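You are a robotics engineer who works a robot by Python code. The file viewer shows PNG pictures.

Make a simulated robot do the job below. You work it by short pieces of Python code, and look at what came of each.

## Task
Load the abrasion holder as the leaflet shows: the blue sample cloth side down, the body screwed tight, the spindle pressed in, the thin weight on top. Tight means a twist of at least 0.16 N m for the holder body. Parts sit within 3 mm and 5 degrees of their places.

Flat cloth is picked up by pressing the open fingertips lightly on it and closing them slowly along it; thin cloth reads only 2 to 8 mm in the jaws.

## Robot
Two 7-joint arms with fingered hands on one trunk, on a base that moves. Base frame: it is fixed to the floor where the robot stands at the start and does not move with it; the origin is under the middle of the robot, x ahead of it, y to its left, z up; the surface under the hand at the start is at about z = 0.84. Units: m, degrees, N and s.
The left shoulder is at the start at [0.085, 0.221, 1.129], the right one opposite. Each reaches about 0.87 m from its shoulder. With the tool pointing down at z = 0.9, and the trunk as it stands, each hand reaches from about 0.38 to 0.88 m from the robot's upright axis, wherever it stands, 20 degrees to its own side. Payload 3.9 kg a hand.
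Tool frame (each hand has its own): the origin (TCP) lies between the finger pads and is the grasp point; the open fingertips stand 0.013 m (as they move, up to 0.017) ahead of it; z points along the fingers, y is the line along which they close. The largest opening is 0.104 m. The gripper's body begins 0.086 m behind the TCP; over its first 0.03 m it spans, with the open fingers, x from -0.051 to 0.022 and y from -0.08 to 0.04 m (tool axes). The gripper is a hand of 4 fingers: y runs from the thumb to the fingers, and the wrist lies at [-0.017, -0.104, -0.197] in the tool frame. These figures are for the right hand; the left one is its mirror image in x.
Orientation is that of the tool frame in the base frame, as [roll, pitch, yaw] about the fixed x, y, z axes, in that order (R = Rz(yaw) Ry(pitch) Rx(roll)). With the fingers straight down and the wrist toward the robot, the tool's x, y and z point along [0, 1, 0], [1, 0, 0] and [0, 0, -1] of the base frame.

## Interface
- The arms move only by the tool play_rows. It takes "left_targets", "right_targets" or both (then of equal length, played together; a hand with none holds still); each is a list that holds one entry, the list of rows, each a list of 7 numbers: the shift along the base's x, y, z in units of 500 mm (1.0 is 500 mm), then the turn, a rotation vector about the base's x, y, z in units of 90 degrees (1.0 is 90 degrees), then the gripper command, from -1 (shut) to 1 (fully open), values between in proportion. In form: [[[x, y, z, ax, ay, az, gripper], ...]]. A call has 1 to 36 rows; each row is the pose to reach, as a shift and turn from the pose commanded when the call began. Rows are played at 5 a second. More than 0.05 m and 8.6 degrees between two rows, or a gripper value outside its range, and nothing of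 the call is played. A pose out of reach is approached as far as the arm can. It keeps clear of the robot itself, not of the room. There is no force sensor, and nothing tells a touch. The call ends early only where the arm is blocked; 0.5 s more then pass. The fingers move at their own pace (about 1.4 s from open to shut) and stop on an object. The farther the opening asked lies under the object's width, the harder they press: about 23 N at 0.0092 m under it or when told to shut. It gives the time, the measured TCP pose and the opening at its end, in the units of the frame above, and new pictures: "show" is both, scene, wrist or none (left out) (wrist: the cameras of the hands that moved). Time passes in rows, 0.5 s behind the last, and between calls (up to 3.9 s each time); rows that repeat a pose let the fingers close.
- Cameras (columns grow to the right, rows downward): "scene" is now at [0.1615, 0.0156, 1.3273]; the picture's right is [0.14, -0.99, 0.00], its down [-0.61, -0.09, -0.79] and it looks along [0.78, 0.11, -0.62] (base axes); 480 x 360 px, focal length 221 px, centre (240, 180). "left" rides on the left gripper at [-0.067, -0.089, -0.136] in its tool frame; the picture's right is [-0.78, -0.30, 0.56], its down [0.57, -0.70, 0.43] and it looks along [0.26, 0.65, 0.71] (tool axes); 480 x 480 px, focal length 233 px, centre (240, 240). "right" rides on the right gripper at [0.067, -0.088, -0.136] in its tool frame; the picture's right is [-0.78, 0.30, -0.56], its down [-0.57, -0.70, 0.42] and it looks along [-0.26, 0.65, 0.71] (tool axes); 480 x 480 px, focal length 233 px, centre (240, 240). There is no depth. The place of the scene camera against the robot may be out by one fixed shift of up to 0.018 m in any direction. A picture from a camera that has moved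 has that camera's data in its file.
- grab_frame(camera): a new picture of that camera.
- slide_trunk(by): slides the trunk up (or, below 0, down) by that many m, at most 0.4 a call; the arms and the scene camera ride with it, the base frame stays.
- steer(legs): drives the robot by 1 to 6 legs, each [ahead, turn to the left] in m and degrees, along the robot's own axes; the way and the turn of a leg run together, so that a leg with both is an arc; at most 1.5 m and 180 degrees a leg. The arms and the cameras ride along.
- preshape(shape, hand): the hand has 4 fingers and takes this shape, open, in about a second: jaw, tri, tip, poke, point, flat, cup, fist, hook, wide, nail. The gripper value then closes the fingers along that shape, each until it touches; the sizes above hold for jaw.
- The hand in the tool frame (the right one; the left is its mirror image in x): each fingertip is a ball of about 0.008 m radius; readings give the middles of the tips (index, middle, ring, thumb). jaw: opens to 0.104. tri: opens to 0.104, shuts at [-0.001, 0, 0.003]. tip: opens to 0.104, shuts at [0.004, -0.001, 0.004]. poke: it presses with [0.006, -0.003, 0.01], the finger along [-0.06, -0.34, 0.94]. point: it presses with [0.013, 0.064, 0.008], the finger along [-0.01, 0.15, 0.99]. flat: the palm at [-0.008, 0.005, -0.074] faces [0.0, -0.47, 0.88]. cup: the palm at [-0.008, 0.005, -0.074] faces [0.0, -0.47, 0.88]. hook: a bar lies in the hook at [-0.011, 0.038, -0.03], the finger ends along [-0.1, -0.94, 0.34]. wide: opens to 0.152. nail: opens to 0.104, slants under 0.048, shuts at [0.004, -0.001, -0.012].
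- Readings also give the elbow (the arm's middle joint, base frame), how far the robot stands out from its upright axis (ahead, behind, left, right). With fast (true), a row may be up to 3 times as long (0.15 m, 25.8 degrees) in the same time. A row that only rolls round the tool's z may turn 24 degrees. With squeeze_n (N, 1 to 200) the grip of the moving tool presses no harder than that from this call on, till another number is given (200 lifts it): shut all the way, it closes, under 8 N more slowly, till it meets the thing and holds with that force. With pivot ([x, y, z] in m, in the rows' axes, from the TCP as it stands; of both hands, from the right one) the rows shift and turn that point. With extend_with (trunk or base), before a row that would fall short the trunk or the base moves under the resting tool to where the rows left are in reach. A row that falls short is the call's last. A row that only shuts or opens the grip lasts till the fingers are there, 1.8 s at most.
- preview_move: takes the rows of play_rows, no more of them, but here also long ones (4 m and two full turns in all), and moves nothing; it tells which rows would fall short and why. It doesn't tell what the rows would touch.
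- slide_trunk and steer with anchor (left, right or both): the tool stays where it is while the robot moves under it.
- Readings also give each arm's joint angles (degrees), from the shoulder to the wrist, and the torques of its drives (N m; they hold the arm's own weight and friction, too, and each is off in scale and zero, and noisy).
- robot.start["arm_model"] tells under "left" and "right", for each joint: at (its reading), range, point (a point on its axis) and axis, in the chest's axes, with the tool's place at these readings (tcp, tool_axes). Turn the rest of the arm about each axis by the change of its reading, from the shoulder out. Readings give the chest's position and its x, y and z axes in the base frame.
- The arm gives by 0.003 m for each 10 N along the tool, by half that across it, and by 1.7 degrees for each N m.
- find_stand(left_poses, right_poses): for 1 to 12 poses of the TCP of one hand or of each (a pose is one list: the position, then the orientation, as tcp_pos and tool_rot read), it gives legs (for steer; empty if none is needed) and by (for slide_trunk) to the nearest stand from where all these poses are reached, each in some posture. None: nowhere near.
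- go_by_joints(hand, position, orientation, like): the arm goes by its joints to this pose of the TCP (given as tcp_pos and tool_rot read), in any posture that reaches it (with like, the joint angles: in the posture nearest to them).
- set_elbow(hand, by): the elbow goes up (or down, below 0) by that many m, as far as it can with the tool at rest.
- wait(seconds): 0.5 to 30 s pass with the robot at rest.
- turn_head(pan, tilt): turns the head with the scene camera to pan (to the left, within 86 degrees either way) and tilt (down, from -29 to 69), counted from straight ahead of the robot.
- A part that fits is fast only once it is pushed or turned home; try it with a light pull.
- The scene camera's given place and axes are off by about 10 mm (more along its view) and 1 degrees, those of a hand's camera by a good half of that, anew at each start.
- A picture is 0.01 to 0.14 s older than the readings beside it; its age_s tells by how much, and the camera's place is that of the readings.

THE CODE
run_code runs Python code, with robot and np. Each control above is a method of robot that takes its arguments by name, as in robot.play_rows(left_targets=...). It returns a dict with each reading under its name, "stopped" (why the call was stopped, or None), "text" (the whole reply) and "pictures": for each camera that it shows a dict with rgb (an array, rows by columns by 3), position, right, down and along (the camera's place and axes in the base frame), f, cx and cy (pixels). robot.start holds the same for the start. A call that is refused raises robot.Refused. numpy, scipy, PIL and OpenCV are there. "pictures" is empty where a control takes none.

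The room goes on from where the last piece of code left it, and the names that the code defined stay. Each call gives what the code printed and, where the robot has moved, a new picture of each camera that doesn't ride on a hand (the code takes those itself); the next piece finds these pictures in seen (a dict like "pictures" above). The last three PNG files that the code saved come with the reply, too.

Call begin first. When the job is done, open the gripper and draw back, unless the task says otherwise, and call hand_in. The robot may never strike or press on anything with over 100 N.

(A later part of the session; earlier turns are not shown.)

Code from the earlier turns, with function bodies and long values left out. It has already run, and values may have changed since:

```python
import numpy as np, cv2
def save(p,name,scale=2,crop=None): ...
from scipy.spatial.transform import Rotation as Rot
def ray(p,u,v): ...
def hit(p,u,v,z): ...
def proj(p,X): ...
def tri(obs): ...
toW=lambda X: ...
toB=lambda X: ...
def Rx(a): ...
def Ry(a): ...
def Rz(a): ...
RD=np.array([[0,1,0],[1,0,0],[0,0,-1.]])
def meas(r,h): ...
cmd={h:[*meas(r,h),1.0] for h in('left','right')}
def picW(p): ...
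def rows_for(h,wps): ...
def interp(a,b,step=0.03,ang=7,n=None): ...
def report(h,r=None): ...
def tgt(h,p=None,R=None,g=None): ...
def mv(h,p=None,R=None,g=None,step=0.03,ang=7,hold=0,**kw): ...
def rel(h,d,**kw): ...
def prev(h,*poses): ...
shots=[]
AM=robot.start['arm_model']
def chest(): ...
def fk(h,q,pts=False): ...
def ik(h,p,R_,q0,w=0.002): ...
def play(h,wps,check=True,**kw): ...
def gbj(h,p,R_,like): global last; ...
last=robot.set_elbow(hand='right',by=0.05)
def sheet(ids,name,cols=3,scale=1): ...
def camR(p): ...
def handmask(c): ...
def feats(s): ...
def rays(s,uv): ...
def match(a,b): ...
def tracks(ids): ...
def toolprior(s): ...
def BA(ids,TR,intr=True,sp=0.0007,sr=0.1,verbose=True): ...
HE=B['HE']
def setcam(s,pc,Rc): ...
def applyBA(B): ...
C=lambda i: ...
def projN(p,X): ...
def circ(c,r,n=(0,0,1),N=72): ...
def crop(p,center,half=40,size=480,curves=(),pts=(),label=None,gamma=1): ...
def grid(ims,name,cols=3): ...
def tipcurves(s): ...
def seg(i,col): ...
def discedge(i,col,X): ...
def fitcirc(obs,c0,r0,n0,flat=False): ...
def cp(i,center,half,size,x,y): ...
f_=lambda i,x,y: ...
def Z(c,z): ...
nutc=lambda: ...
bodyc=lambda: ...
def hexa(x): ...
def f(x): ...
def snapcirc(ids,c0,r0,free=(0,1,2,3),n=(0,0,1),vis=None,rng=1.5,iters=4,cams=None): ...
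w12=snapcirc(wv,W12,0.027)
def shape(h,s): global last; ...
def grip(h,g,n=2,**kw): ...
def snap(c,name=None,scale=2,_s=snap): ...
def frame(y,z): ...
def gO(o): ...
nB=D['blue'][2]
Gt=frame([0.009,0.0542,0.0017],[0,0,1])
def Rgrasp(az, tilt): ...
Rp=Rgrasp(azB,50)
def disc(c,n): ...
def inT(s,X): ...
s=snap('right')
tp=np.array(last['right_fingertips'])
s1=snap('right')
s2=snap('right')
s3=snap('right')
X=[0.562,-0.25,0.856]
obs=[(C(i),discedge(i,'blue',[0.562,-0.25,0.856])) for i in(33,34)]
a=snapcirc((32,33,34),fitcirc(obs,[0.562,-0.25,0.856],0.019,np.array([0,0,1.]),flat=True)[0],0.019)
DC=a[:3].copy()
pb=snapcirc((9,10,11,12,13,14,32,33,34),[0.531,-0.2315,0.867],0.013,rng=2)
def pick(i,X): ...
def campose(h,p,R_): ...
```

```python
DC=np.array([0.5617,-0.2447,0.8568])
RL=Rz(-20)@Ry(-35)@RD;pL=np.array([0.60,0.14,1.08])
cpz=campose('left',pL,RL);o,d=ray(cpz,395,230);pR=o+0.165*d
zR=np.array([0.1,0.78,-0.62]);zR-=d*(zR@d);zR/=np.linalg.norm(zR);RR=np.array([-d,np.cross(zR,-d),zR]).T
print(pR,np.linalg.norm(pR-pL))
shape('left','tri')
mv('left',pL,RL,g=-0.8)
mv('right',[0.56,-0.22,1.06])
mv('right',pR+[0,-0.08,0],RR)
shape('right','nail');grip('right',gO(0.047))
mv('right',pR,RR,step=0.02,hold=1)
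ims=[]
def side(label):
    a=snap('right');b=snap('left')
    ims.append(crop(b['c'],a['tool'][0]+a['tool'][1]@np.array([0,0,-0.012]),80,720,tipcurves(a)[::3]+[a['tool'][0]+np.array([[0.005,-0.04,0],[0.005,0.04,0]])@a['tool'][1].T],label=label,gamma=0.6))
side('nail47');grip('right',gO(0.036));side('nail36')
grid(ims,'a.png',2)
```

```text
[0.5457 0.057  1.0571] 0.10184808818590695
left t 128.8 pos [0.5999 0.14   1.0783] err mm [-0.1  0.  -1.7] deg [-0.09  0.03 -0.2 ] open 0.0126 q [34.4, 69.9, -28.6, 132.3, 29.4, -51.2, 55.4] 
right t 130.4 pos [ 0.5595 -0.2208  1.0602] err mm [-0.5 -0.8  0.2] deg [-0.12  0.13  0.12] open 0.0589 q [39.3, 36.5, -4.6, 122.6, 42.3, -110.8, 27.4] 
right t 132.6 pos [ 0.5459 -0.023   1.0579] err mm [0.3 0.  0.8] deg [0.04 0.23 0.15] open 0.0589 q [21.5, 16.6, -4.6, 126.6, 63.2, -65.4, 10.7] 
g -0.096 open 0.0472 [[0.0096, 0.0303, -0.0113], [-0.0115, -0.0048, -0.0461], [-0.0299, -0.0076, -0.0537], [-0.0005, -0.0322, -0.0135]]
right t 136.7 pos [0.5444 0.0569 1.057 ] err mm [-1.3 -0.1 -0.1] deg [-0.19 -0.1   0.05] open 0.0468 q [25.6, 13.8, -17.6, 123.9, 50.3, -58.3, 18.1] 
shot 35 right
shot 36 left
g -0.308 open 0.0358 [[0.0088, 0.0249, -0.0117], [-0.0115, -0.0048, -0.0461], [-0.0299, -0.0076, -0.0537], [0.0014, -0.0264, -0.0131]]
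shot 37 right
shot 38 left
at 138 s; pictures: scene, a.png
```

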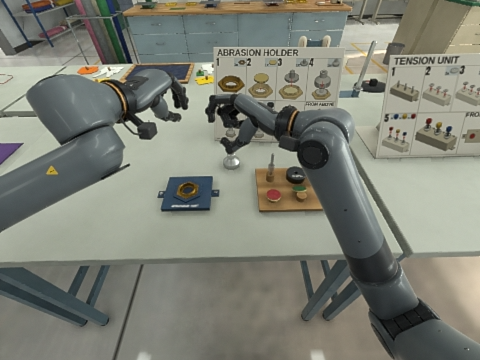

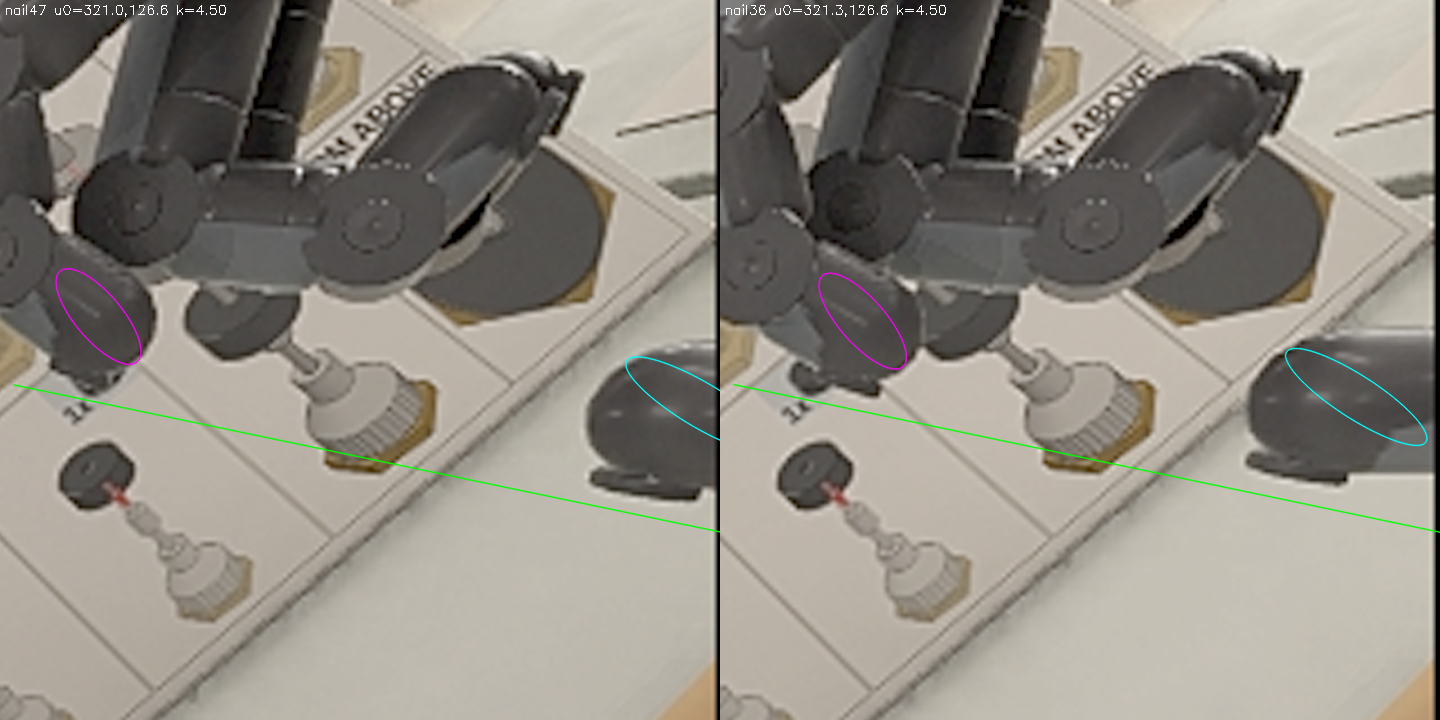

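```python
def rect(p,O,ex,ey,w=0.12,h=0.08,res=6000,gamma=0.7,marks=(),gridmm=10,label=''):
    nx,ny=int(w*res),int(h*res)
    xs=(np.arange(nx)+.5)/res-w/2;ys=(np.arange(ny)+.5)/res-h/2
    X=np.array(O)+xs[None,:,None]*np.array(ex)+ys[:,None,None]*np.array(ey)
    uv=projN(p,X.reshape(-1,3)).reshape(ny,nx,2).astype(np.float32)-0.5
    im=cv2.remap(p['rgb'],uv[...,0],uv[...,1],cv2.INTER_CUBIC);im=(255*(im/255.)**gamma).astype(np.uint8)
    if gridmm:
        for gx in np.arange(-20,21)*gridmm/1000:
            for gy in np.arange(-20,21)*gridmm/1000:
                cv2.circle(im,(int((gx+w/2)*res),int((gy+h/2)*res)),3 if gx==0 and gy==0 else 1,(255,0,0),-1)
    for X,r in marks:
        d=np.array(X)-O;cv2.circle(im,(int(((d@ex)+w/2)*res*16),int(((d@ey)+h/2)*res*16)),int(r*res*16),(0,255,0),1,cv2.LINE_AA,4)
    cv2.putText(im,str(label),(4,14),0,0.5,(255,255,0),1)
    return im
def sideview(a,b,label='',zc=-0.01):
    pt,Rt=a['tool'];G=Rt@Gt
    return rect(b['c'],pt+Rt@np.array([0.0048,0,zc]),G[:,1],G[:,2],marks=[(pt+Rt@np.array(t),0.008) for t in a['tips'][::3]],label=label)
ims=[sideview(shots[35],shots[36],'nail47'),sideview(shots[37],shots[38],'nail36')]
for sh in('tip','tri'):
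    shape('right',sh);grip('right',gO(0.038));a=snap('right');b=snap('left');ims.append(sideview(a,b,sh))
grid(ims,'a.png',2);save(b,'b.png',2)
```

```text
g -0.269 open 0.0373 [[0.0094, 0.0255, 0.0034], [-0.0115, -0.0048, -0.0461], [-0.0299, -0.0076, -0.0537], [-0.0004, -0.0278, 0.0033]]
shot 39 right
shot 40 left
g -0.269 open 0.0383 [[0.0092, 0.0268, 0.0041], [-0.011, 0.0267, 0.0036], [-0.0305, -0.0065, -0.0534], [0.0, -0.0279, 0.0029]]
shot 41 right
shot 42 left
at 143 s; pictures: scene, a.png, b.png
```

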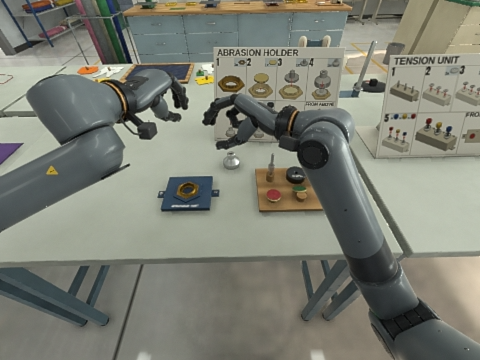

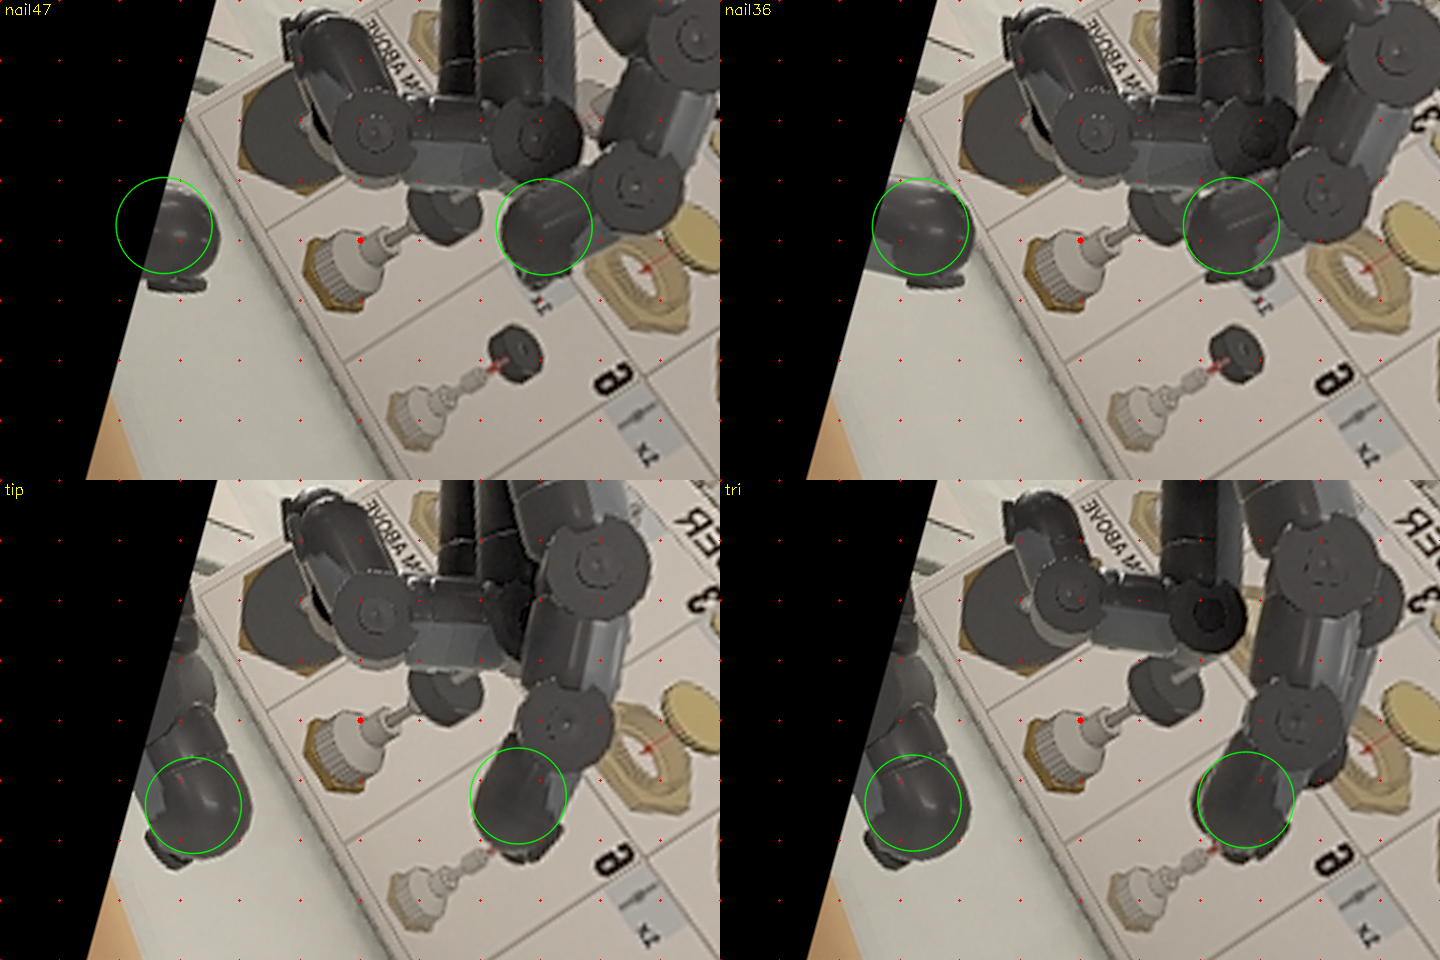

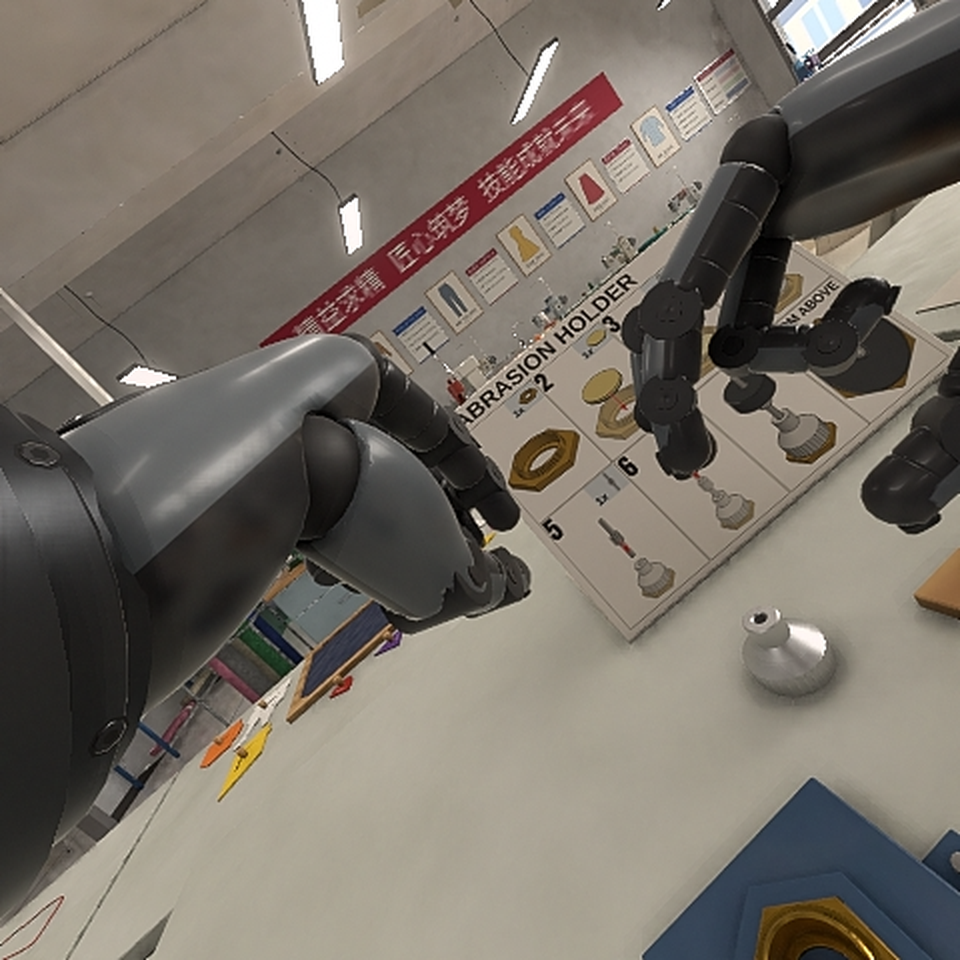

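```python
mv('right',pR+[0,-0.12,0.0],RR)
shape('right','nail')
PCn=np.array([0.0048,-0.0009,-0.002])
Rn=Rgrasp(-108,0);pn=Z(DC,0.8525)-Rn@PCn
rng=np.random.default_rng(0)
def sols(h,p,R_,dz=0,n=25):
    lo,hi=np.array(AM[h]['range']).T;out=[]
    for k in range(n):
        q0=np.array([rng.uniform(0,110),rng.uniform(20,110),rng.uniform(-80,30),100,rng.uniform(-150,150),rng.uniform(-100,100),rng.uniform(-150,150)])
        q,e=ik(h,p-[0,0,dz],R_,q0)
        if e<0.05: out.append((np.min(np.minimum(q-lo,hi-q)),np.round(q),fk(h,q,True)[2][3]+[0,0,dz]))
    out.sort(key=lambda x:-x[0]);return out
for dz in(0,0.12,0.2):
    print('dz',dz)
    for o in sols('right',pn,Rn,dz)[:5]: print(o)
```

```text
right t 144.5 pos [ 0.5466 -0.0632  1.0577] err mm [ 0.9 -0.1  0.6] deg [-0.05 -0.2   0.05] open 0.038 q [19.8, 23.6, -0.2, 126.3, 72.2, -63.6, 8.3] 
dz 0
(np.float64(18.061847020523913), array([  98.,   47., -115.,   71.,  -80.,   97.,  -27.]), array([ 0.3539, -0.3237,  1.2042]))
(np.float64(13.495013773500716), array([  93.,   49., -106.,   71.,  -86.,  102.,  -26.]), array([ 0.3521, -0.3368,  1.1844]))
(np.float64(12.841318026594934), array([  92.,   49., -104.,   71.,  -87.,  102.,  -26.]), array([ 0.3518, -0.3385,  1.1814]))
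(np.float64(3.1359612867612725), array([  80.,   50.,  -84.,   71., -102.,  112.,  -27.]), array([ 0.3458, -0.3569,  1.1352]))
(np.float64(1.6980576719107034), array([  78.,   50.,  -81.,   71., -104.,  113.,  -28.]), array([ 0.3447, -0.3586,  1.128 ]))
dz 0.12
(np.float64(21.873358299378296), array([  80.,   39., -106.,   59.,  -92.,   93.,  -26.]), array([ 0.3637, -0.3122,  1.2293]))
(np.float64(19.934634997035985), array([  78.,   39., -101.,   59.,  -95.,   95.,  -26.]), array([ 0.3611, -0.3169,  1.2213]))
(np.float64(15.394736781211336), array([  73.,   40.,  -91.,   60., -104.,  100.,  -27.]), array([ 0.3542, -0.3263,  1.2017]))
(np.float64(12.144883752392843), array([  94.,   31., -135.,   60.,  -66.,   80.,  -28.]), array([ 0.3764, -0.2663,  1.2768]))
(np.float64(11.622586236814499), array([  68.,   40.,  -82.,   60., -111.,  103.,  -28.]), array([ 0.3477, -0.332 ,  1.1844]))
dz 0.2
(np.float64(29.907499953574927), array([  74.,   28., -113.,   44.,  -87.,   85.,  -29.]), array([ 0.3645, -0.2737,  1.26  ]))
(np.float64(25.518804411606666), array([  70.,   30., -101.,   45.,  -99.,   89.,  -29.]), array([ 0.3574, -0.2848,  1.2447]))
(np.float64(21.135738152862814), array([  65.,   31.,  -88.,   45., -110.,   94.,  -30.]), array([ 0.349 , -0.2934,  1.2279]))
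(np.float64(19.694893282484102), array([  63.,   31.,  -84.,   45., -114.,   95.,  -31.]), array([ 0.3458, -0.2957,  1.222 ]))
(np.float64(19.607794621552245), array([  63.,   31.,  -84.,   45., -114.,   95.,  -31.]), array([ 0.3457, -0.2958,  1.2216]))
at 145 s; pictures: scene
```

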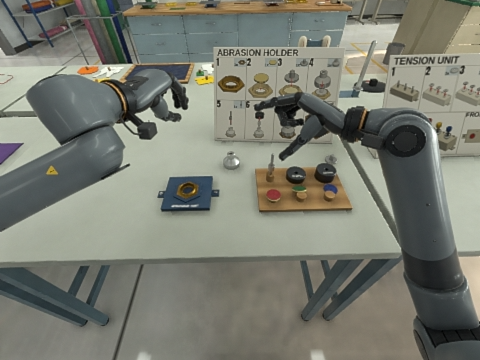

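```python
def trunk(by):
    global last
    b={h:meas(last,h)[0] for h in cmd};c0=last['chest position'][2]
    last=robot.slide_trunk(by=by)
    for h in cmd: cmd[h][0]=cmd[h][0]+[0,0,by];report(h)
    print(last['chest position'],last['trunk travel left (down, up)'])
mv('left',[0.54,0.28,1.05],Rz(-30)@Ry(-15)@RD)
mv('right',[0.54,-0.2,1.05],Rz(0)@RD)
trunk(0.10)
ph=pn+[-0.02,0,0.22]
q,e=ik('right',ph,Rn,np.array([90,42,-105,75,92,-93,153.]));print(q,e)
q2,e=ik('right',pn,Rn,q);print(q2,e)
```

```text
left t 149.1 pos [0.5403 0.2788 1.0475] err mm [ 0.3 -1.2 -2.5] deg [-0.41 -0.11 -0.3 ] open 0.0115 q [-2.5, 97.4, 13.9, 127.4, 93.8, -42.7, 11.6] 
right t 151.7 pos [ 0.5412 -0.1989  1.0507] err mm [1.2 1.1 0.7] deg [-0.  -0.  -0.2] open 0.0952 q [41.6, 52.6, -16.6, 128.7, 50.3, -106.5, 51.6] 
left t 153.5 pos [0.5414 0.2782 1.1473] err mm [ 1.4 -1.8 -2.7] deg [-0.17  0.1  -0.2 ] open 0.0115 q [-2.3, 98.0, 13.8, 127.2, 94.3, -42.8, 11.7] 
right t 153.5 pos [ 0.5406 -0.1987  1.1503] err mm [0.6 1.3 0.3] deg [ 0.1 -0.2 -0.1] open 0.0952 q [41.6, 53.1, -16.7, 128.9, 50.7, -106.1, 51.9] 
[0.1729, 0.3309, 1.2218] [-0.675, 0.265]
[ 116.8862   55.2268 -115.7388  100.7928  113.3226 -102.6281  171.    ] 0.001987168695735505
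[ 101.4137   31.1112 -133.4827   83.3372  114.5519  -76.2906  171.    ] 0.0022634867427956413
at 154 s; pictures: scene
```

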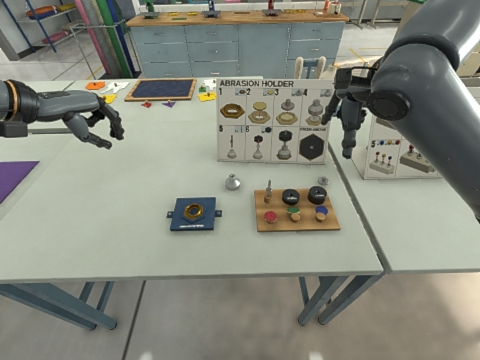

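```python
ph=pn+[-0.02,0,0.24]
q,e=ik('right',ph,Rn,np.array([100,45,-115,75,-80,95,-27.]));print(q,e)
q2,e=ik('right',pn,Rn,q);print(q2,e)
r=gbj('right',ph,Rn,q)
prev('right',(pn+[0,0,0.05],Rn),(pn,Rn))
```

```text
[ 112.4507   56.1756 -113.3013   79.1019  -76.0857  109.1152  -29.9029] 0.00018030572721333975
[  88.0878   38.5097 -116.8613   61.5528  -81.3152   89.341   -26.3031] 0.0005100206969441686
right t 160.5 pos [ 0.5377 -0.2443  1.09  ] err mm [ 0.7 -1.  -0.5] deg [ 0.26 -0.03  0.12] open 0.0952 q [115.6, 55.5, -118.2, 79.6, -73.2, 106.6, -30.7] 
every row is in reach
right fingertips at the last pose, as now bent (base frame): [[0.555, -0.157, 0.848], [0.587, -0.1, 0.895], [0.578, -0.083, 0.903], [0.637, -0.074, 0.848]]
at 161 s; pictures: scene
```

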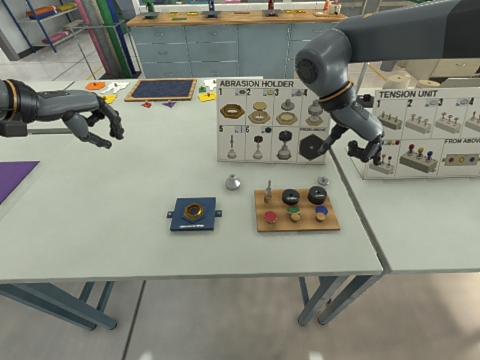

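```python
mv('right',pn+[0,0,0.10],Rn,g=gO(0.048),hold=1);sa=snap('right')
mv('right',pn+[0,0,0.04],Rn,step=0.015,hold=1);sb=snap('right')
print(last['right_fingertips'])
for s in(sa,sb):
    print((s['tool'][0]-s['cmd'][0])*1000);snapcirc([s['id']],DC,0.019,free=(0,1),rng=2.5)
a=snapcirc([32,33,34,sa['id'],sb['id']],DC,0.019,rng=2)
# tray corner (front right), top
cc=[0.497,-0.283,0.852]
grid([crop(s['c'],DC,90,540,[circ(DC,0.019),circ(pb[:3],pb[3])]+tipcurves(s)) for s in(sa,sb)]+[cv2.resize(sb['rgb'],(540,540))],'a.png',3)
grid([crop(C(i),cc,30,360,pts=[cc],label=i) for i in(3,9,10,12,13,14,32,33)],'b.png',4)
```

```text
right t 164.3 pos [ 0.5574 -0.2443  0.9515] err mm [ 0.4 -1.   1. ] deg [ 0.26 -0.03  0.22] open 0.0516 q [100.4, 46.0, -118.9, 71.0, -76.7, 94.9, -27.8] 
shot 43 right
right t 165.7 pos [ 0.5576 -0.2417  0.8899] err mm [ 0.6  1.7 -0.6] deg [ 0.26 -0.03  0.12] open 0.0481 q [94.8, 41.1, -120.9, 66.5, -76.8, 89.7, -26.7] 
shot 44 right
[[0.0099, 0.0313, -0.0116], [-0.0111, -0.0034, -0.0454], [-0.0296, -0.0064, -0.054], [0.0001, -0.0333, -0.0131]]
[ 0.8801 -0.198   0.8754]
circle [ 0.5622 -0.2447  0.8568  0.019 ] n 51 mad 0.21
[ 0.4162  1.9406 -0.411 ]
circle [ 0.5622 -0.244   0.8568  0.019 ] n 48 mad 0.23
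circle [ 0.562  -0.2445  0.8565  0.0189] n 254 mad 0.26
at 166 s; pictures: scene, a.png, b.png
```

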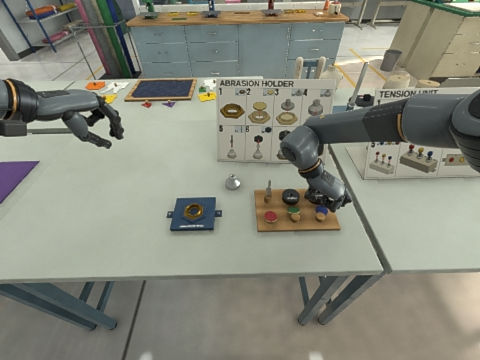

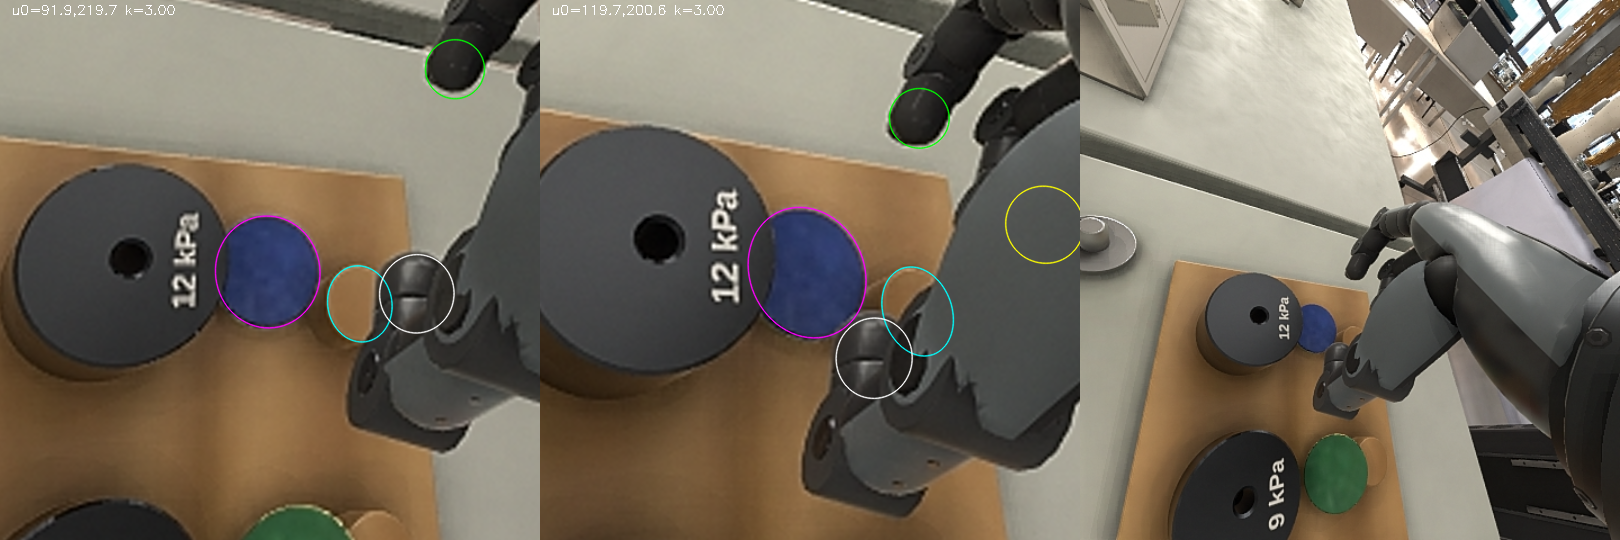

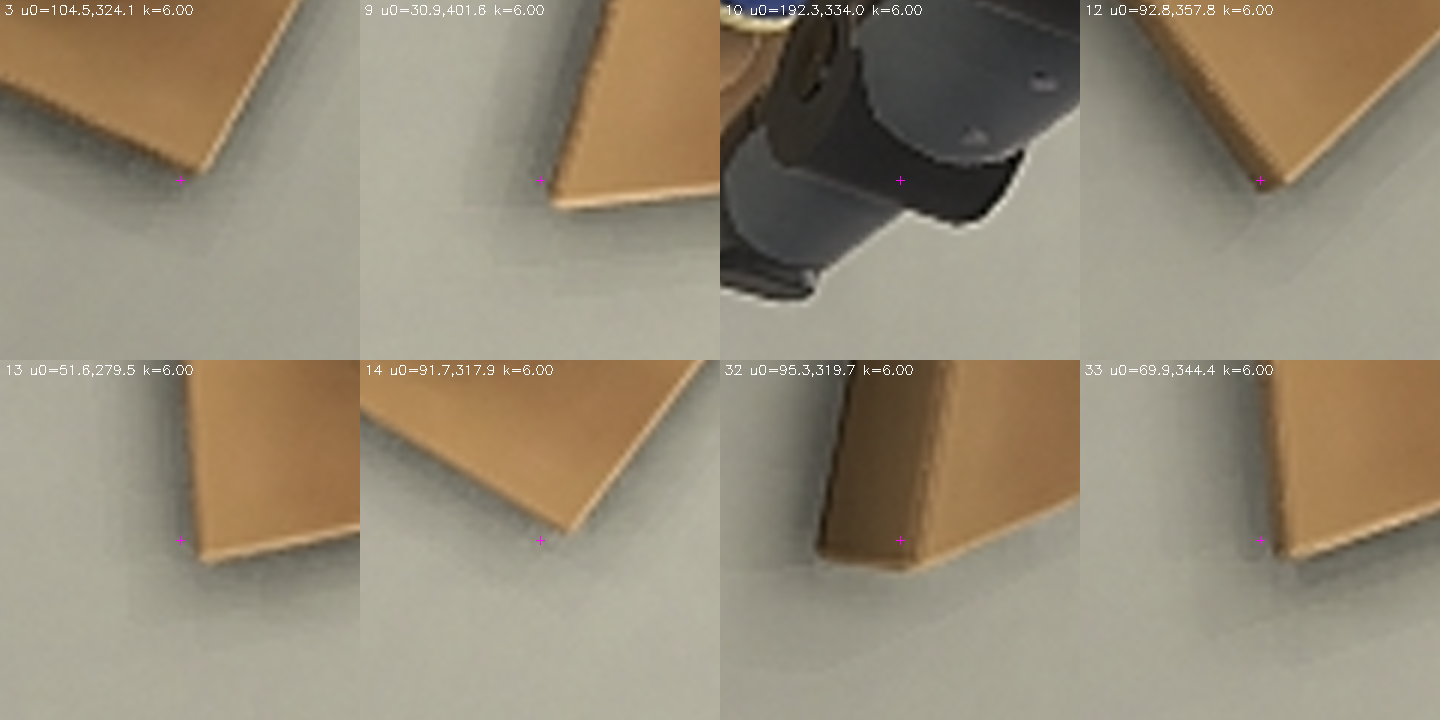

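```python
def jac(h,q):
    q=np.array(q,float);p,R_=fk(h,q);J=[]
    for i in range(7):
        d=q.copy();d[i]+=0.01;a,b=fk(h,d);J.append(np.r_[a-p,Rot.from_matrix(b@R_.T).as_rotvec()]/np.radians(0.01))
    return np.array(J).T
def tau(h,n=1):
    return np.array(last[h+'_joint torques'])
def force(h,t0):
    J=jac(h,last[h+'_joint angles'])[:3];d=tau(h)-t0;w=np.array([1,1,1,1,3,3,3.])
    return -np.linalg.lstsq(J.T*w[:,None],d*w,rcond=None)[0]   # force on the tool
def feel(h,d,n,fmax=3,t0=None,tips=True):
    d=np.array(d,float);u=d/np.linalg.norm(d)
    for k in range(n):
        play(h,[tgt(h,cmd[h][0]+d)],check=False,quiet=True)
        if t0 is None: t0=tau(h)
        F=force(h,t0);p=meas(last,h)[0]
        print('cmd',cmd[h][0],'err',np.round((p-cmd[h][0])*1000,1),'F',np.round(F,1),'dtau',np.round(tau(h)-t0,2),(np.round(np.array(last[h+'_fingertips'])[[0,3]].ravel()*1000,1) if tips else ''))
        if -F@u>fmax: break
    return t0
DC=np.array([0.562,-0.2445,0.8563])
pn=Z(DC,0.852)-Rn@PCn-np.array([0.0006,0.0007,0])
mv('right',pn+[0,0,0.008],Rn,step=0.008)
s=snap('right');print((s['tool'][0]-s['cmd'][0])*1000)
t0=feel('right',[0,0,-0.001],5)
grid([crop(s['c'],DC,90,540,[circ(DC,0.019)]+tipcurves(s),gamma=0.7)],'a.png',1)
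```

```text
right t 166.9 pos [ 0.5568 -0.2432  0.8587] err mm [0.1 0.7 0.7] deg [ 0.26 -0.03  0.12] open 0.0481 q [91.2, 38.6, -121.2, 63.3, -77.5, 87.5, -26.6] 
shot 45 right
[0.173  1.3281 0.0214]
cmd [ 0.5567 -0.2438  0.857 ] err [ 0.8  0.7 -0.5] F [-0. -0. -0.] dtau [0. 0. 0. 0. 0. 0. 0.] [  9.9  31.3 -11.6   0.1 -33.3 -13.1]
cmd [ 0.5567 -0.2438  0.856 ] err [0.8 0.7 0.5] F [ 0.3 -0.1 -0.9] dtau [ 0.41  0.35  0.12  0.36  0.04  0.07 -0.01] [  9.9  31.3 -11.6   0.1 -33.3 -13.1]
cmd [ 0.5567 -0.2438  0.855 ] err [ 0.4 -0.2  0.2] F [-0.1  0.1 -0. ] dtau [ 0.01  0.22  0.03  0.02 -0.02 -0.02 -0.02] [  9.9  31.3 -11.6   0.1 -33.3 -13.1]
cmd [ 0.5567 -0.2438  0.854 ] err [ 0.3 -0.8  0.9] F [-0.1  0.   0. ] dtau [-0.01  0.12  0.06 -0.07 -0.01 -0.02 -0.01] [  9.9  31.3 -11.6   0.1 -33.3 -13.1]
cmd [ 0.5567 -0.2438  0.853 ] err [0.5 0.3 1. ] F [-0.1  0.  -0.2] dtau [ 0.1   0.13  0.02 -0.08  0.    0.   -0.01] [  9.9  31.3 -11.6   0.1 -33.3 -13.1]
at 169 s; pictures: scene, a.png
```

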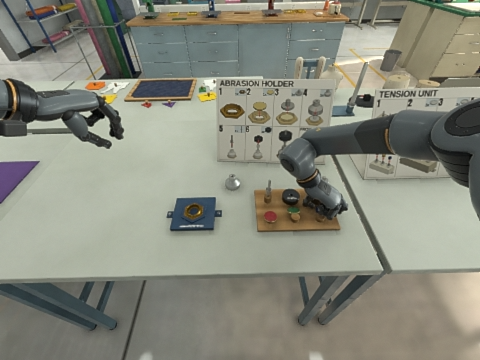

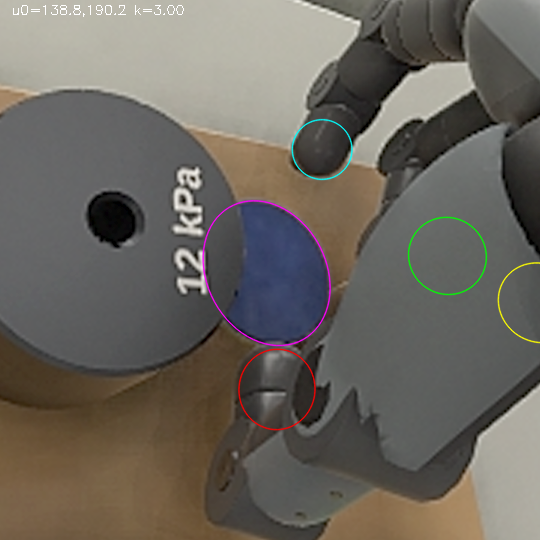

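```python
t0=feel('right',[0,0,-0.0007],8,fmax=2,t0=t0)
s=snap('right');print((s['tool'][0]-s['cmd'][0])*1000,inT(s,DC))
grid([crop(s['c'],DC,70,640,[circ(DC,0.019)]+tipcurves(s),gamma=0.7)],'a.png',1)
```

```text
cmd [ 0.5567 -0.2438  0.8523] err [-0.  -0.4 -0.5] F [-0.   0.1 -0.1] dtau [-0.02  0.05  0.09 -0.07 -0.02  0.02 -0.01] [  9.9  31.3 -11.6   0.1 -33.3 -13.1]
cmd [ 0.5567 -0.2438  0.8516] err [-0.  -0.4  0.2] F [ 0.3 -0.  -0.6] dtau [ 0.26  0.21  0.06  0.32  0.    0.08 -0.02] [  9.9  31.3 -11.6   0.1 -33.3 -13.1]
cmd [ 0.5567 -0.2438  0.8509] err [-1.1 -0.6  0.3] F [ 0.   0.3 -0.1] dtau [ 0.09  0.58 -0.09  0.44 -0.05 -0.01 -0.01] [  9.9  31.3 -11.6   0.1 -33.3 -13.1]
cmd [ 0.5567 -0.2438  0.8502] err [-1.1 -0.7  0.9] F [ 0.5 -0.1  0.4] dtau [-0.53 -0.2   0.13  0.03  0.06  0.08 -0.04] [  9.9  31.3 -11.6   0.1 -33.3 -13.1]
cmd [ 0.5567 -0.2438  0.8495] err [-0.2 -0.6  0.5] F [-0.   0.  -0.1] dtau [ 0.04  0.02  0.01 -0.03 -0.01  0.   -0.01] [  9.9  31.3 -11.6   0.1 -33.3 -13.1]
cmd [ 0.5567 -0.2438  0.8488] err [-0.2 -0.6  1.2] F [ 0.2 -0.1 -0.8] dtau [ 0.43  0.24  0.02  0.31  0.02  0.06 -0.01] [  9.9  31.3 -11.6   0.1 -33.3 -13.1]
cmd [ 0.5567 -0.2438  0.8481] err [ 1.3 -0.3  1.8] F [-0.1  0.1  0.9] dtau [-0.32  0.55 -0.04  0.69  0.   -0.17 -0.04] [  9.9  31.3 -11.6   0.1 -33.3 -13.1]
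cmd [ 0.5567 -0.2438  0.8474] err [ 1.1 -0.2  2.5] F [0.3 0.1 0.6] dtau [-0.29  0.59 -0.15  0.84  0.04 -0.07 -0.01] [  9.9  31.3 -11.6   1.6 -33.4 -13. ]
shot 46 right
[0.923  0.6109 2.1847] [ 0.0045 -0.0007 -0.0067]
at 172 s; pictures: scene, a.png
```

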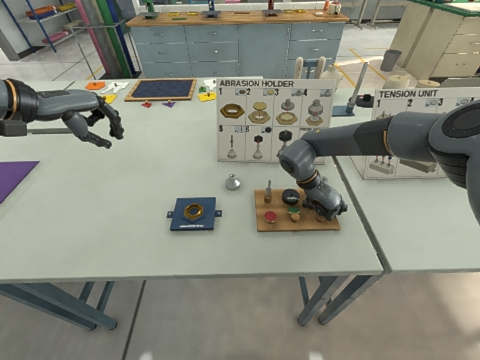

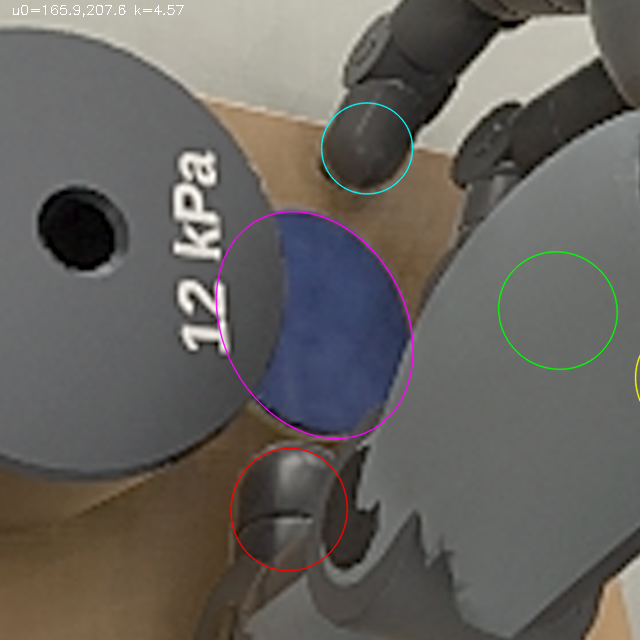

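```python
t0=feel('right',[0,0,0.001],1,t0=t0)
grip('right',-1,n=2,squeeze_n=5);report('right')
s=snap('right')
grid([crop(s['c'],DC,70,640,[circ(DC,0.019)]+tipcurves(s),gamma=0.7)],'a.png',1)
```

```text
cmd [ 0.5567 -0.2438  0.8484] err [0.5 1.8 0.8] F [ 0.4 -0.3 -0.2] dtau [-0.08 -0.31  0.13  0.04  0.08  0.09  0.  ] [  9.9  31.3 -11.6   1.6 -33.4 -13. ]
g -1 open 0.0305 [[0.0088, 0.0225, -0.0113], [-0.0107, -0.0041, -0.0538], [-0.0299, -0.0052, -0.062], [-0.0001, -0.0257, -0.0129]]
right t 174.2 pos [ 0.5579 -0.2421  0.85  ] err mm [1.1 1.8 1.6] deg [ 0.35 -0.08  0.13] open 0.0305 q [90.3, 37.8, -121.2, 62.2, -77.7, 87.0, -26.6] 
shot 47 right
at 174 s; pictures: scene, a.png
```

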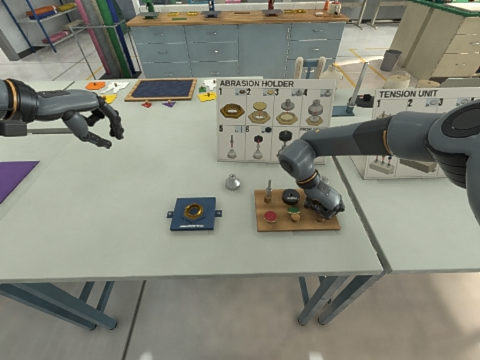

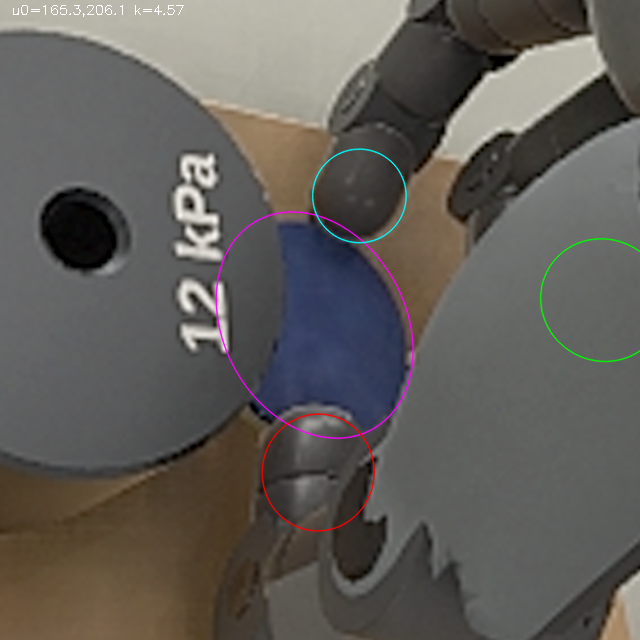

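```python
rel('right',[0.001,0,0.016],step=0.008,hold=1)
s=snap('right');print(last['right_fingertips'])
pt,Rt=s['tool'];cH=pt+Rt@np.array([0.0048,-0.002,-0.0065])
grid([crop(s['c'],cH,70,640,[circ(DC,0.019),circ(cH,0.019)],gamma=0.7),crop(s['c'],cH,70,640,gamma=0.7)],'a.png',2)
```

```text
right t 175.2 pos [ 0.5575 -0.2435  0.8643] err mm [-0.2  0.4 -0.1] deg [ 0.35 -0.08  0.13] open 0.0302 q [91.9, 39.3, -120.9, 63.9, -77.6, 88.0, -26.7] 
shot 48 right
[[0.0088, 0.0225, -0.0113], [-0.0112, -0.0034, -0.0552], [-0.0299, -0.0052, -0.062], [-0.0001, -0.0257, -0.0129]]
at 175 s; pictures: scene, a.png
```

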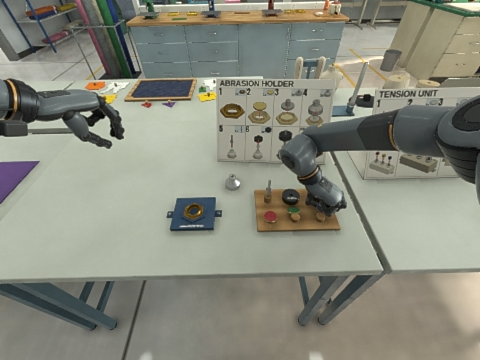

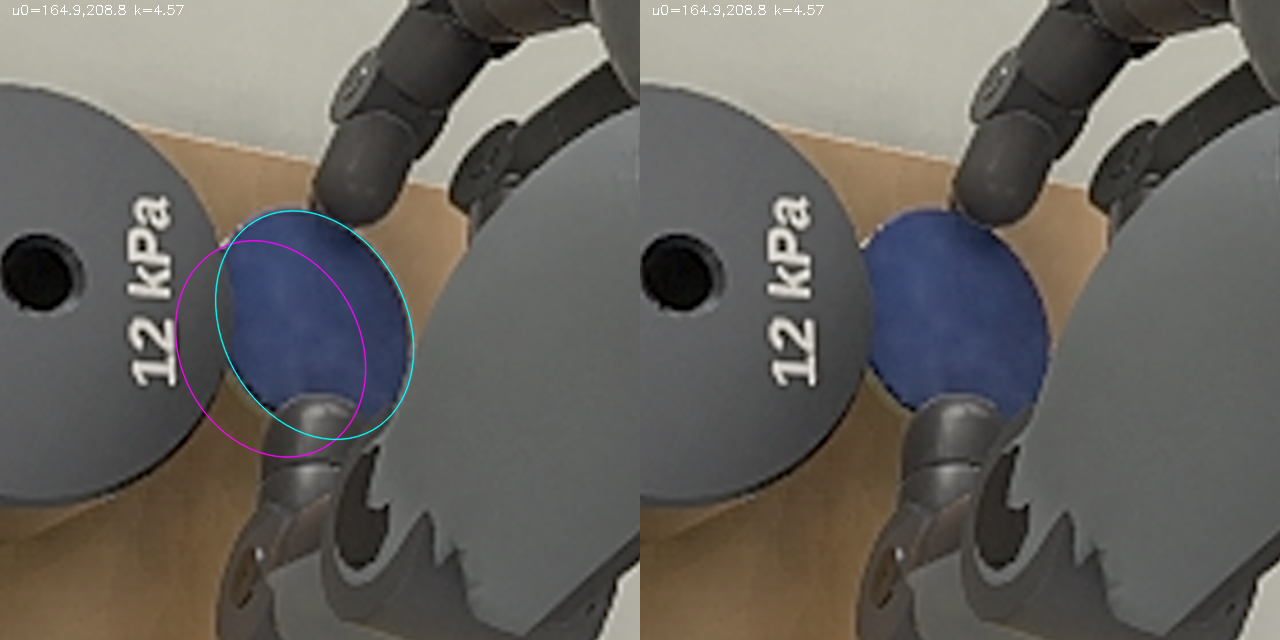

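```python
rel('right',[0,0,0.06],step=0.01)
s=snap('right');pt,Rt=s['tool'];cH=pt+Rt@np.array([0.0055,-0.001,-0.0065])
print(last['right_opening'])
shape('left','tip')
for o in(0.024,0.012,0.004): grip('left',gO(o))
grip('left',gO(0.026))
def fitheld(s,cT,nT,r=0.019,col='blue'):
    pt,Rt=s['tool'];X=pt+Rt@cT
    uv=discedge(s['id'],col,X);return uv
grid([crop(s['c'],cH,70,640,[circ(cH,0.019)],gamma=0.7)],'a.png',1)
RA=Rx(45)@Rz(-9.4)@RD@np.eye(3);RA=Rx(45)@Rgrasp(0,0)
HP=np.array([0.52,0.02,0.94])
cT=np.array([0.0055,-0.001,-0.0045])
pA=HP-RA@cT
prev('right',([0.53,-0.24,0.97],Rgrasp(-50,0)),([0.50,-0.15,0.98],Rgrasp(0,0)),([0.50,-0.02,0.98],Rx(20)@Rgrasp(0,0)),(pA,RA))
q=np.array(last['right_joint angles'])
for p_,R_ in(([0.53,-0.24,0.97],Rgrasp(-50,0)),([0.50,-0.15,0.98],Rgrasp(0,0)),([0.50,-0.02,0.98],Rx(20)@Rgrasp(0,0)),(pA,RA)):
    q,e=ik('right',np.array(p_),R_,q);print(np.round(q),e)
```

```text
right t 176.8 pos [ 0.5574 -0.2441  0.9245] err mm [-0.3 -0.3  0.1] deg [ 0.35 -0.08  0.23] open 0.0302 q [98.0, 44.2, -119.6, 69.4, -76.9, 92.7, -27.3] 
shot 49 right
0.0302
g -0.538 open 0.0232 [[-0.008, 0.0187, 0.0051], [0.0103, -0.0024, -0.0463], [0.0298, -0.0068, -0.0536], [0.0002, -0.0211, 0.0029]]
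g -0.769 open 0.0137 [[-0.0075, 0.0136, 0.0035], [0.0103, -0.0024, -0.0463], [0.0298, -0.0068, -0.0536], [0.0001, -0.015, 0.0031]]
g -0.923 open 0.0037 [[-0.0071, 0.0076, 0.0037], [0.0111, -0.0041, -0.0465], [0.0298, -0.0068, -0.0536], [0.0002, -0.01, 0.0034]]
g -0.5 open 0.0249 [[-0.009, 0.0185, 0.004], [0.0111, -0.0041, -0.0465], [0.0298, -0.0068, -0.0536], [-0.0003, -0.0204, 0.003]]
every row is in reach
right fingertips at the last pose, as now bent (base frame): [[0.68, 0.131, 0.945], [0.636, 0.103, 0.965], [0.624, 0.089, 0.957], [0.635, 0.15, 0.945]]
[ 114.   62. -124.  107. -104.   74.  -55.] 0.0010329099404145857
[ 120.   67. -125.  123. -119.   52.  -80.] 0.0007209516495344307
[ 112.   57. -113.  119. -122.   45.  -60.] 0.000577675179745476
[  85.   59.  -99.  114. -151.   31.  -40.] 0.0015963828005162504
at 183 s; pictures: scene, a.png
```

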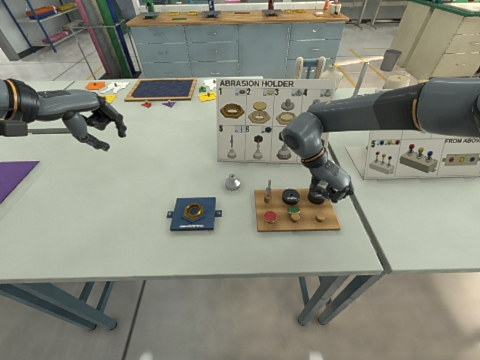

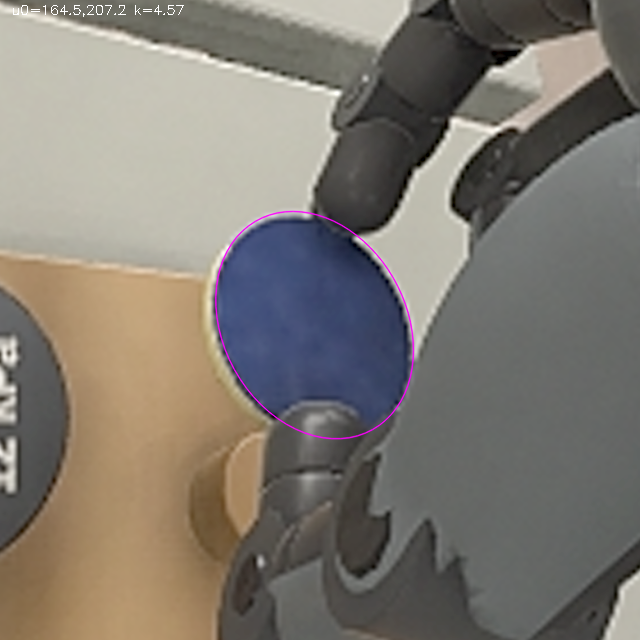

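```python
mv('right',[0.54,-0.24,0.95],Rgrasp(-50,0),step=0.015,ang=5)
mv('right',[0.51,-0.16,0.96],Rgrasp(0,0),step=0.015,ang=5)
mv('right',[0.50,-0.04,0.97],Rx(20)@Rgrasp(0,0),step=0.015,ang=5)
mv('right',pA,RA,step=0.012,ang=4,hold=1)
sA=snap('right')
# left pinch frame
PCl=np.array([-0.0035,-0.001,0.0036]);Gl=frame([-0.0074,0.0195,0.0004],[0,0,1])
GA=RA@Gt
RB=frame(-GA[:,2],-GA[:,0])@Gl.T
pB=HP+GA[:,0]*0.0105-RB@PCl
print(RB,pB)
prev('left',(pB+0.12*GA[:,0]+[0,0.03,0],RB),(pB+0.03*GA[:,0],RB),(pB,RB))
q,e=ik('left',pB,RB,np.array([45,60,-20,115,100,-60,-20.]));print(q,e,fk('left',q,True)[2])
grid([crop(sA['c'],HP,70,640,disc(HP,GA[:,2]),gamma=0.7)],'a.png',1)
```

```text
right t 185.8 pos [ 0.5401 -0.2398  0.9505] err mm [0.1 0.2 0.5] deg [-0.13 -0.09  0.02] open 0.0301 q [111.0, 58.8, -124.5, 103.1, -105.0, 72.1, -53.6] 
right t 188.3 pos [ 0.509  -0.1601  0.9598] err mm [-1.  -0.1 -0.2] deg [-0.18  0.08  0.02] open 0.0301 q [118.4, 64.6, -127.3, 120.1, -121.8, 49.2, -77.4] 
right t 190.6 pos [ 0.4989 -0.0389  0.9688] err mm [-1.1  1.1 -1.2] deg [-0.12 -0.04  0.01] open 0.0301 q [111.8, 58.6, -115.4, 119.9, -125.3, 43.5, -58.8] 
right t 192.6 pos [0.5197 0.019  0.9334] err mm [-0.6 -0.2  0.5] deg [-0.13 -0.04  0.31] open 0.03 q [88.2, 58.0, -101.9, 114.6, -152.3, 30.8, -36.6] 
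shot 50 right
[[ 0.9349  0.3548  0.    ]
 [ 0.246  -0.6483 -0.7205]
 [-0.2556  0.6737 -0.6934]] [0.5236 0.0302 0.9497]
every row is in reach
left fingertips at the last pose, as now bent (base frame): [[0.659, 0.136, 0.96], [0.691, 0.183, 0.974], [0.711, 0.188, 0.972], [0.665, 0.165, 0.931]]
[ 16.755   38.8428 -21.2282 105.093  110.564  -50.5154 -50.1068] 0.0009650808722135404 [array([0.0702, 0.1525, 1.2226]), array([0.076 , 0.2217, 1.2234]), array([0.0992, 0.2751, 1.159 ]), array([0.1811, 0.3889, 1.01  ]), array([0.2864, 0.3482, 1.0138]), array([0.5023, 0.2437, 1.0112]), array([0.514 , 0.1906, 1.0031])]
at 193 s; pictures: scene, a.png
```

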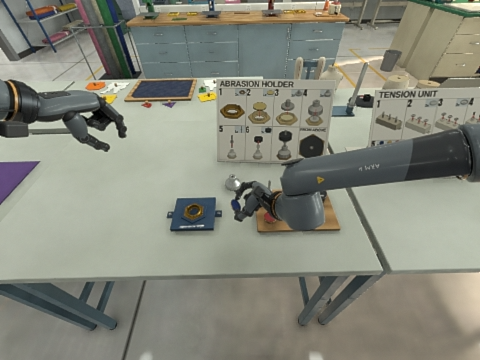

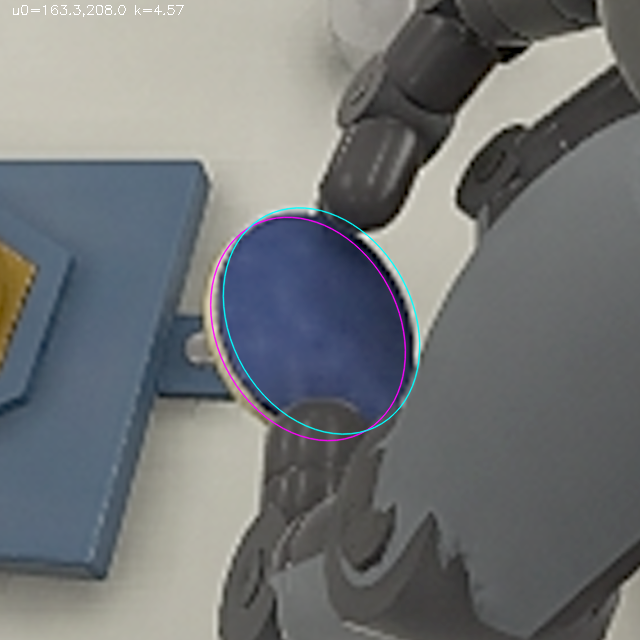

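```python
mv('left',pB+0.12*GA[:,0]+[0,0.03,0],RB)
mv('left',pB+0.03*GA[:,0],RB,step=0.015,hold=1)
sA=snap('right');sB=snap('left')
print([(s['tool'][0]-s['cmd'][0])*1000 for s in(sA,sB)],last['left_fingertips'])
def tipc(s,cam,idx=(0,3)):
    pt,Rt=s['tool'];return [circ(pt+Rt@np.array(s['tips'][i]),0.008,pt+Rt@np.array(s['tips'][i])-cam['position']) for i in idx]
grid([crop(s['c'],HP,80,720,disc(HP,GA[:,2])+tipc(sB,s['c'])+tipc(sA,s['c']),gamma=0.7) for s in(sA,sB)],'a.png',2)
```

```text
left t 194.7 pos [0.5236 0.1437 1.0316] err mm [ 0.  -1.3 -3. ] deg [ 0.1  -0.09 -0.26] open 0.0249 q [14.6, 52.2, -6.5, 106.3, 125.6, -61.0, -48.9] 
left t 196.9 pos [0.523  0.0482 0.9692] err mm [-0.6 -3.2 -1.7] deg [-0.02 -0.02 -0.24] open 0.0249 q [18.0, 44.3, -20.9, 106.4, 116.0, -49.8, -50.1] 
shot 51 right
shot 52 left
[array([-0.3465, -0.1304,  0.4583]), array([ 0.1075, -2.7747, -1.8513])] [[-0.009, 0.0185, 0.004], [0.0111, -0.0041, -0.0465], [0.0298, -0.0068, -0.0536], [-0.0003, -0.0204, 0.003]]
at 197 s; pictures: scene, a.png
```

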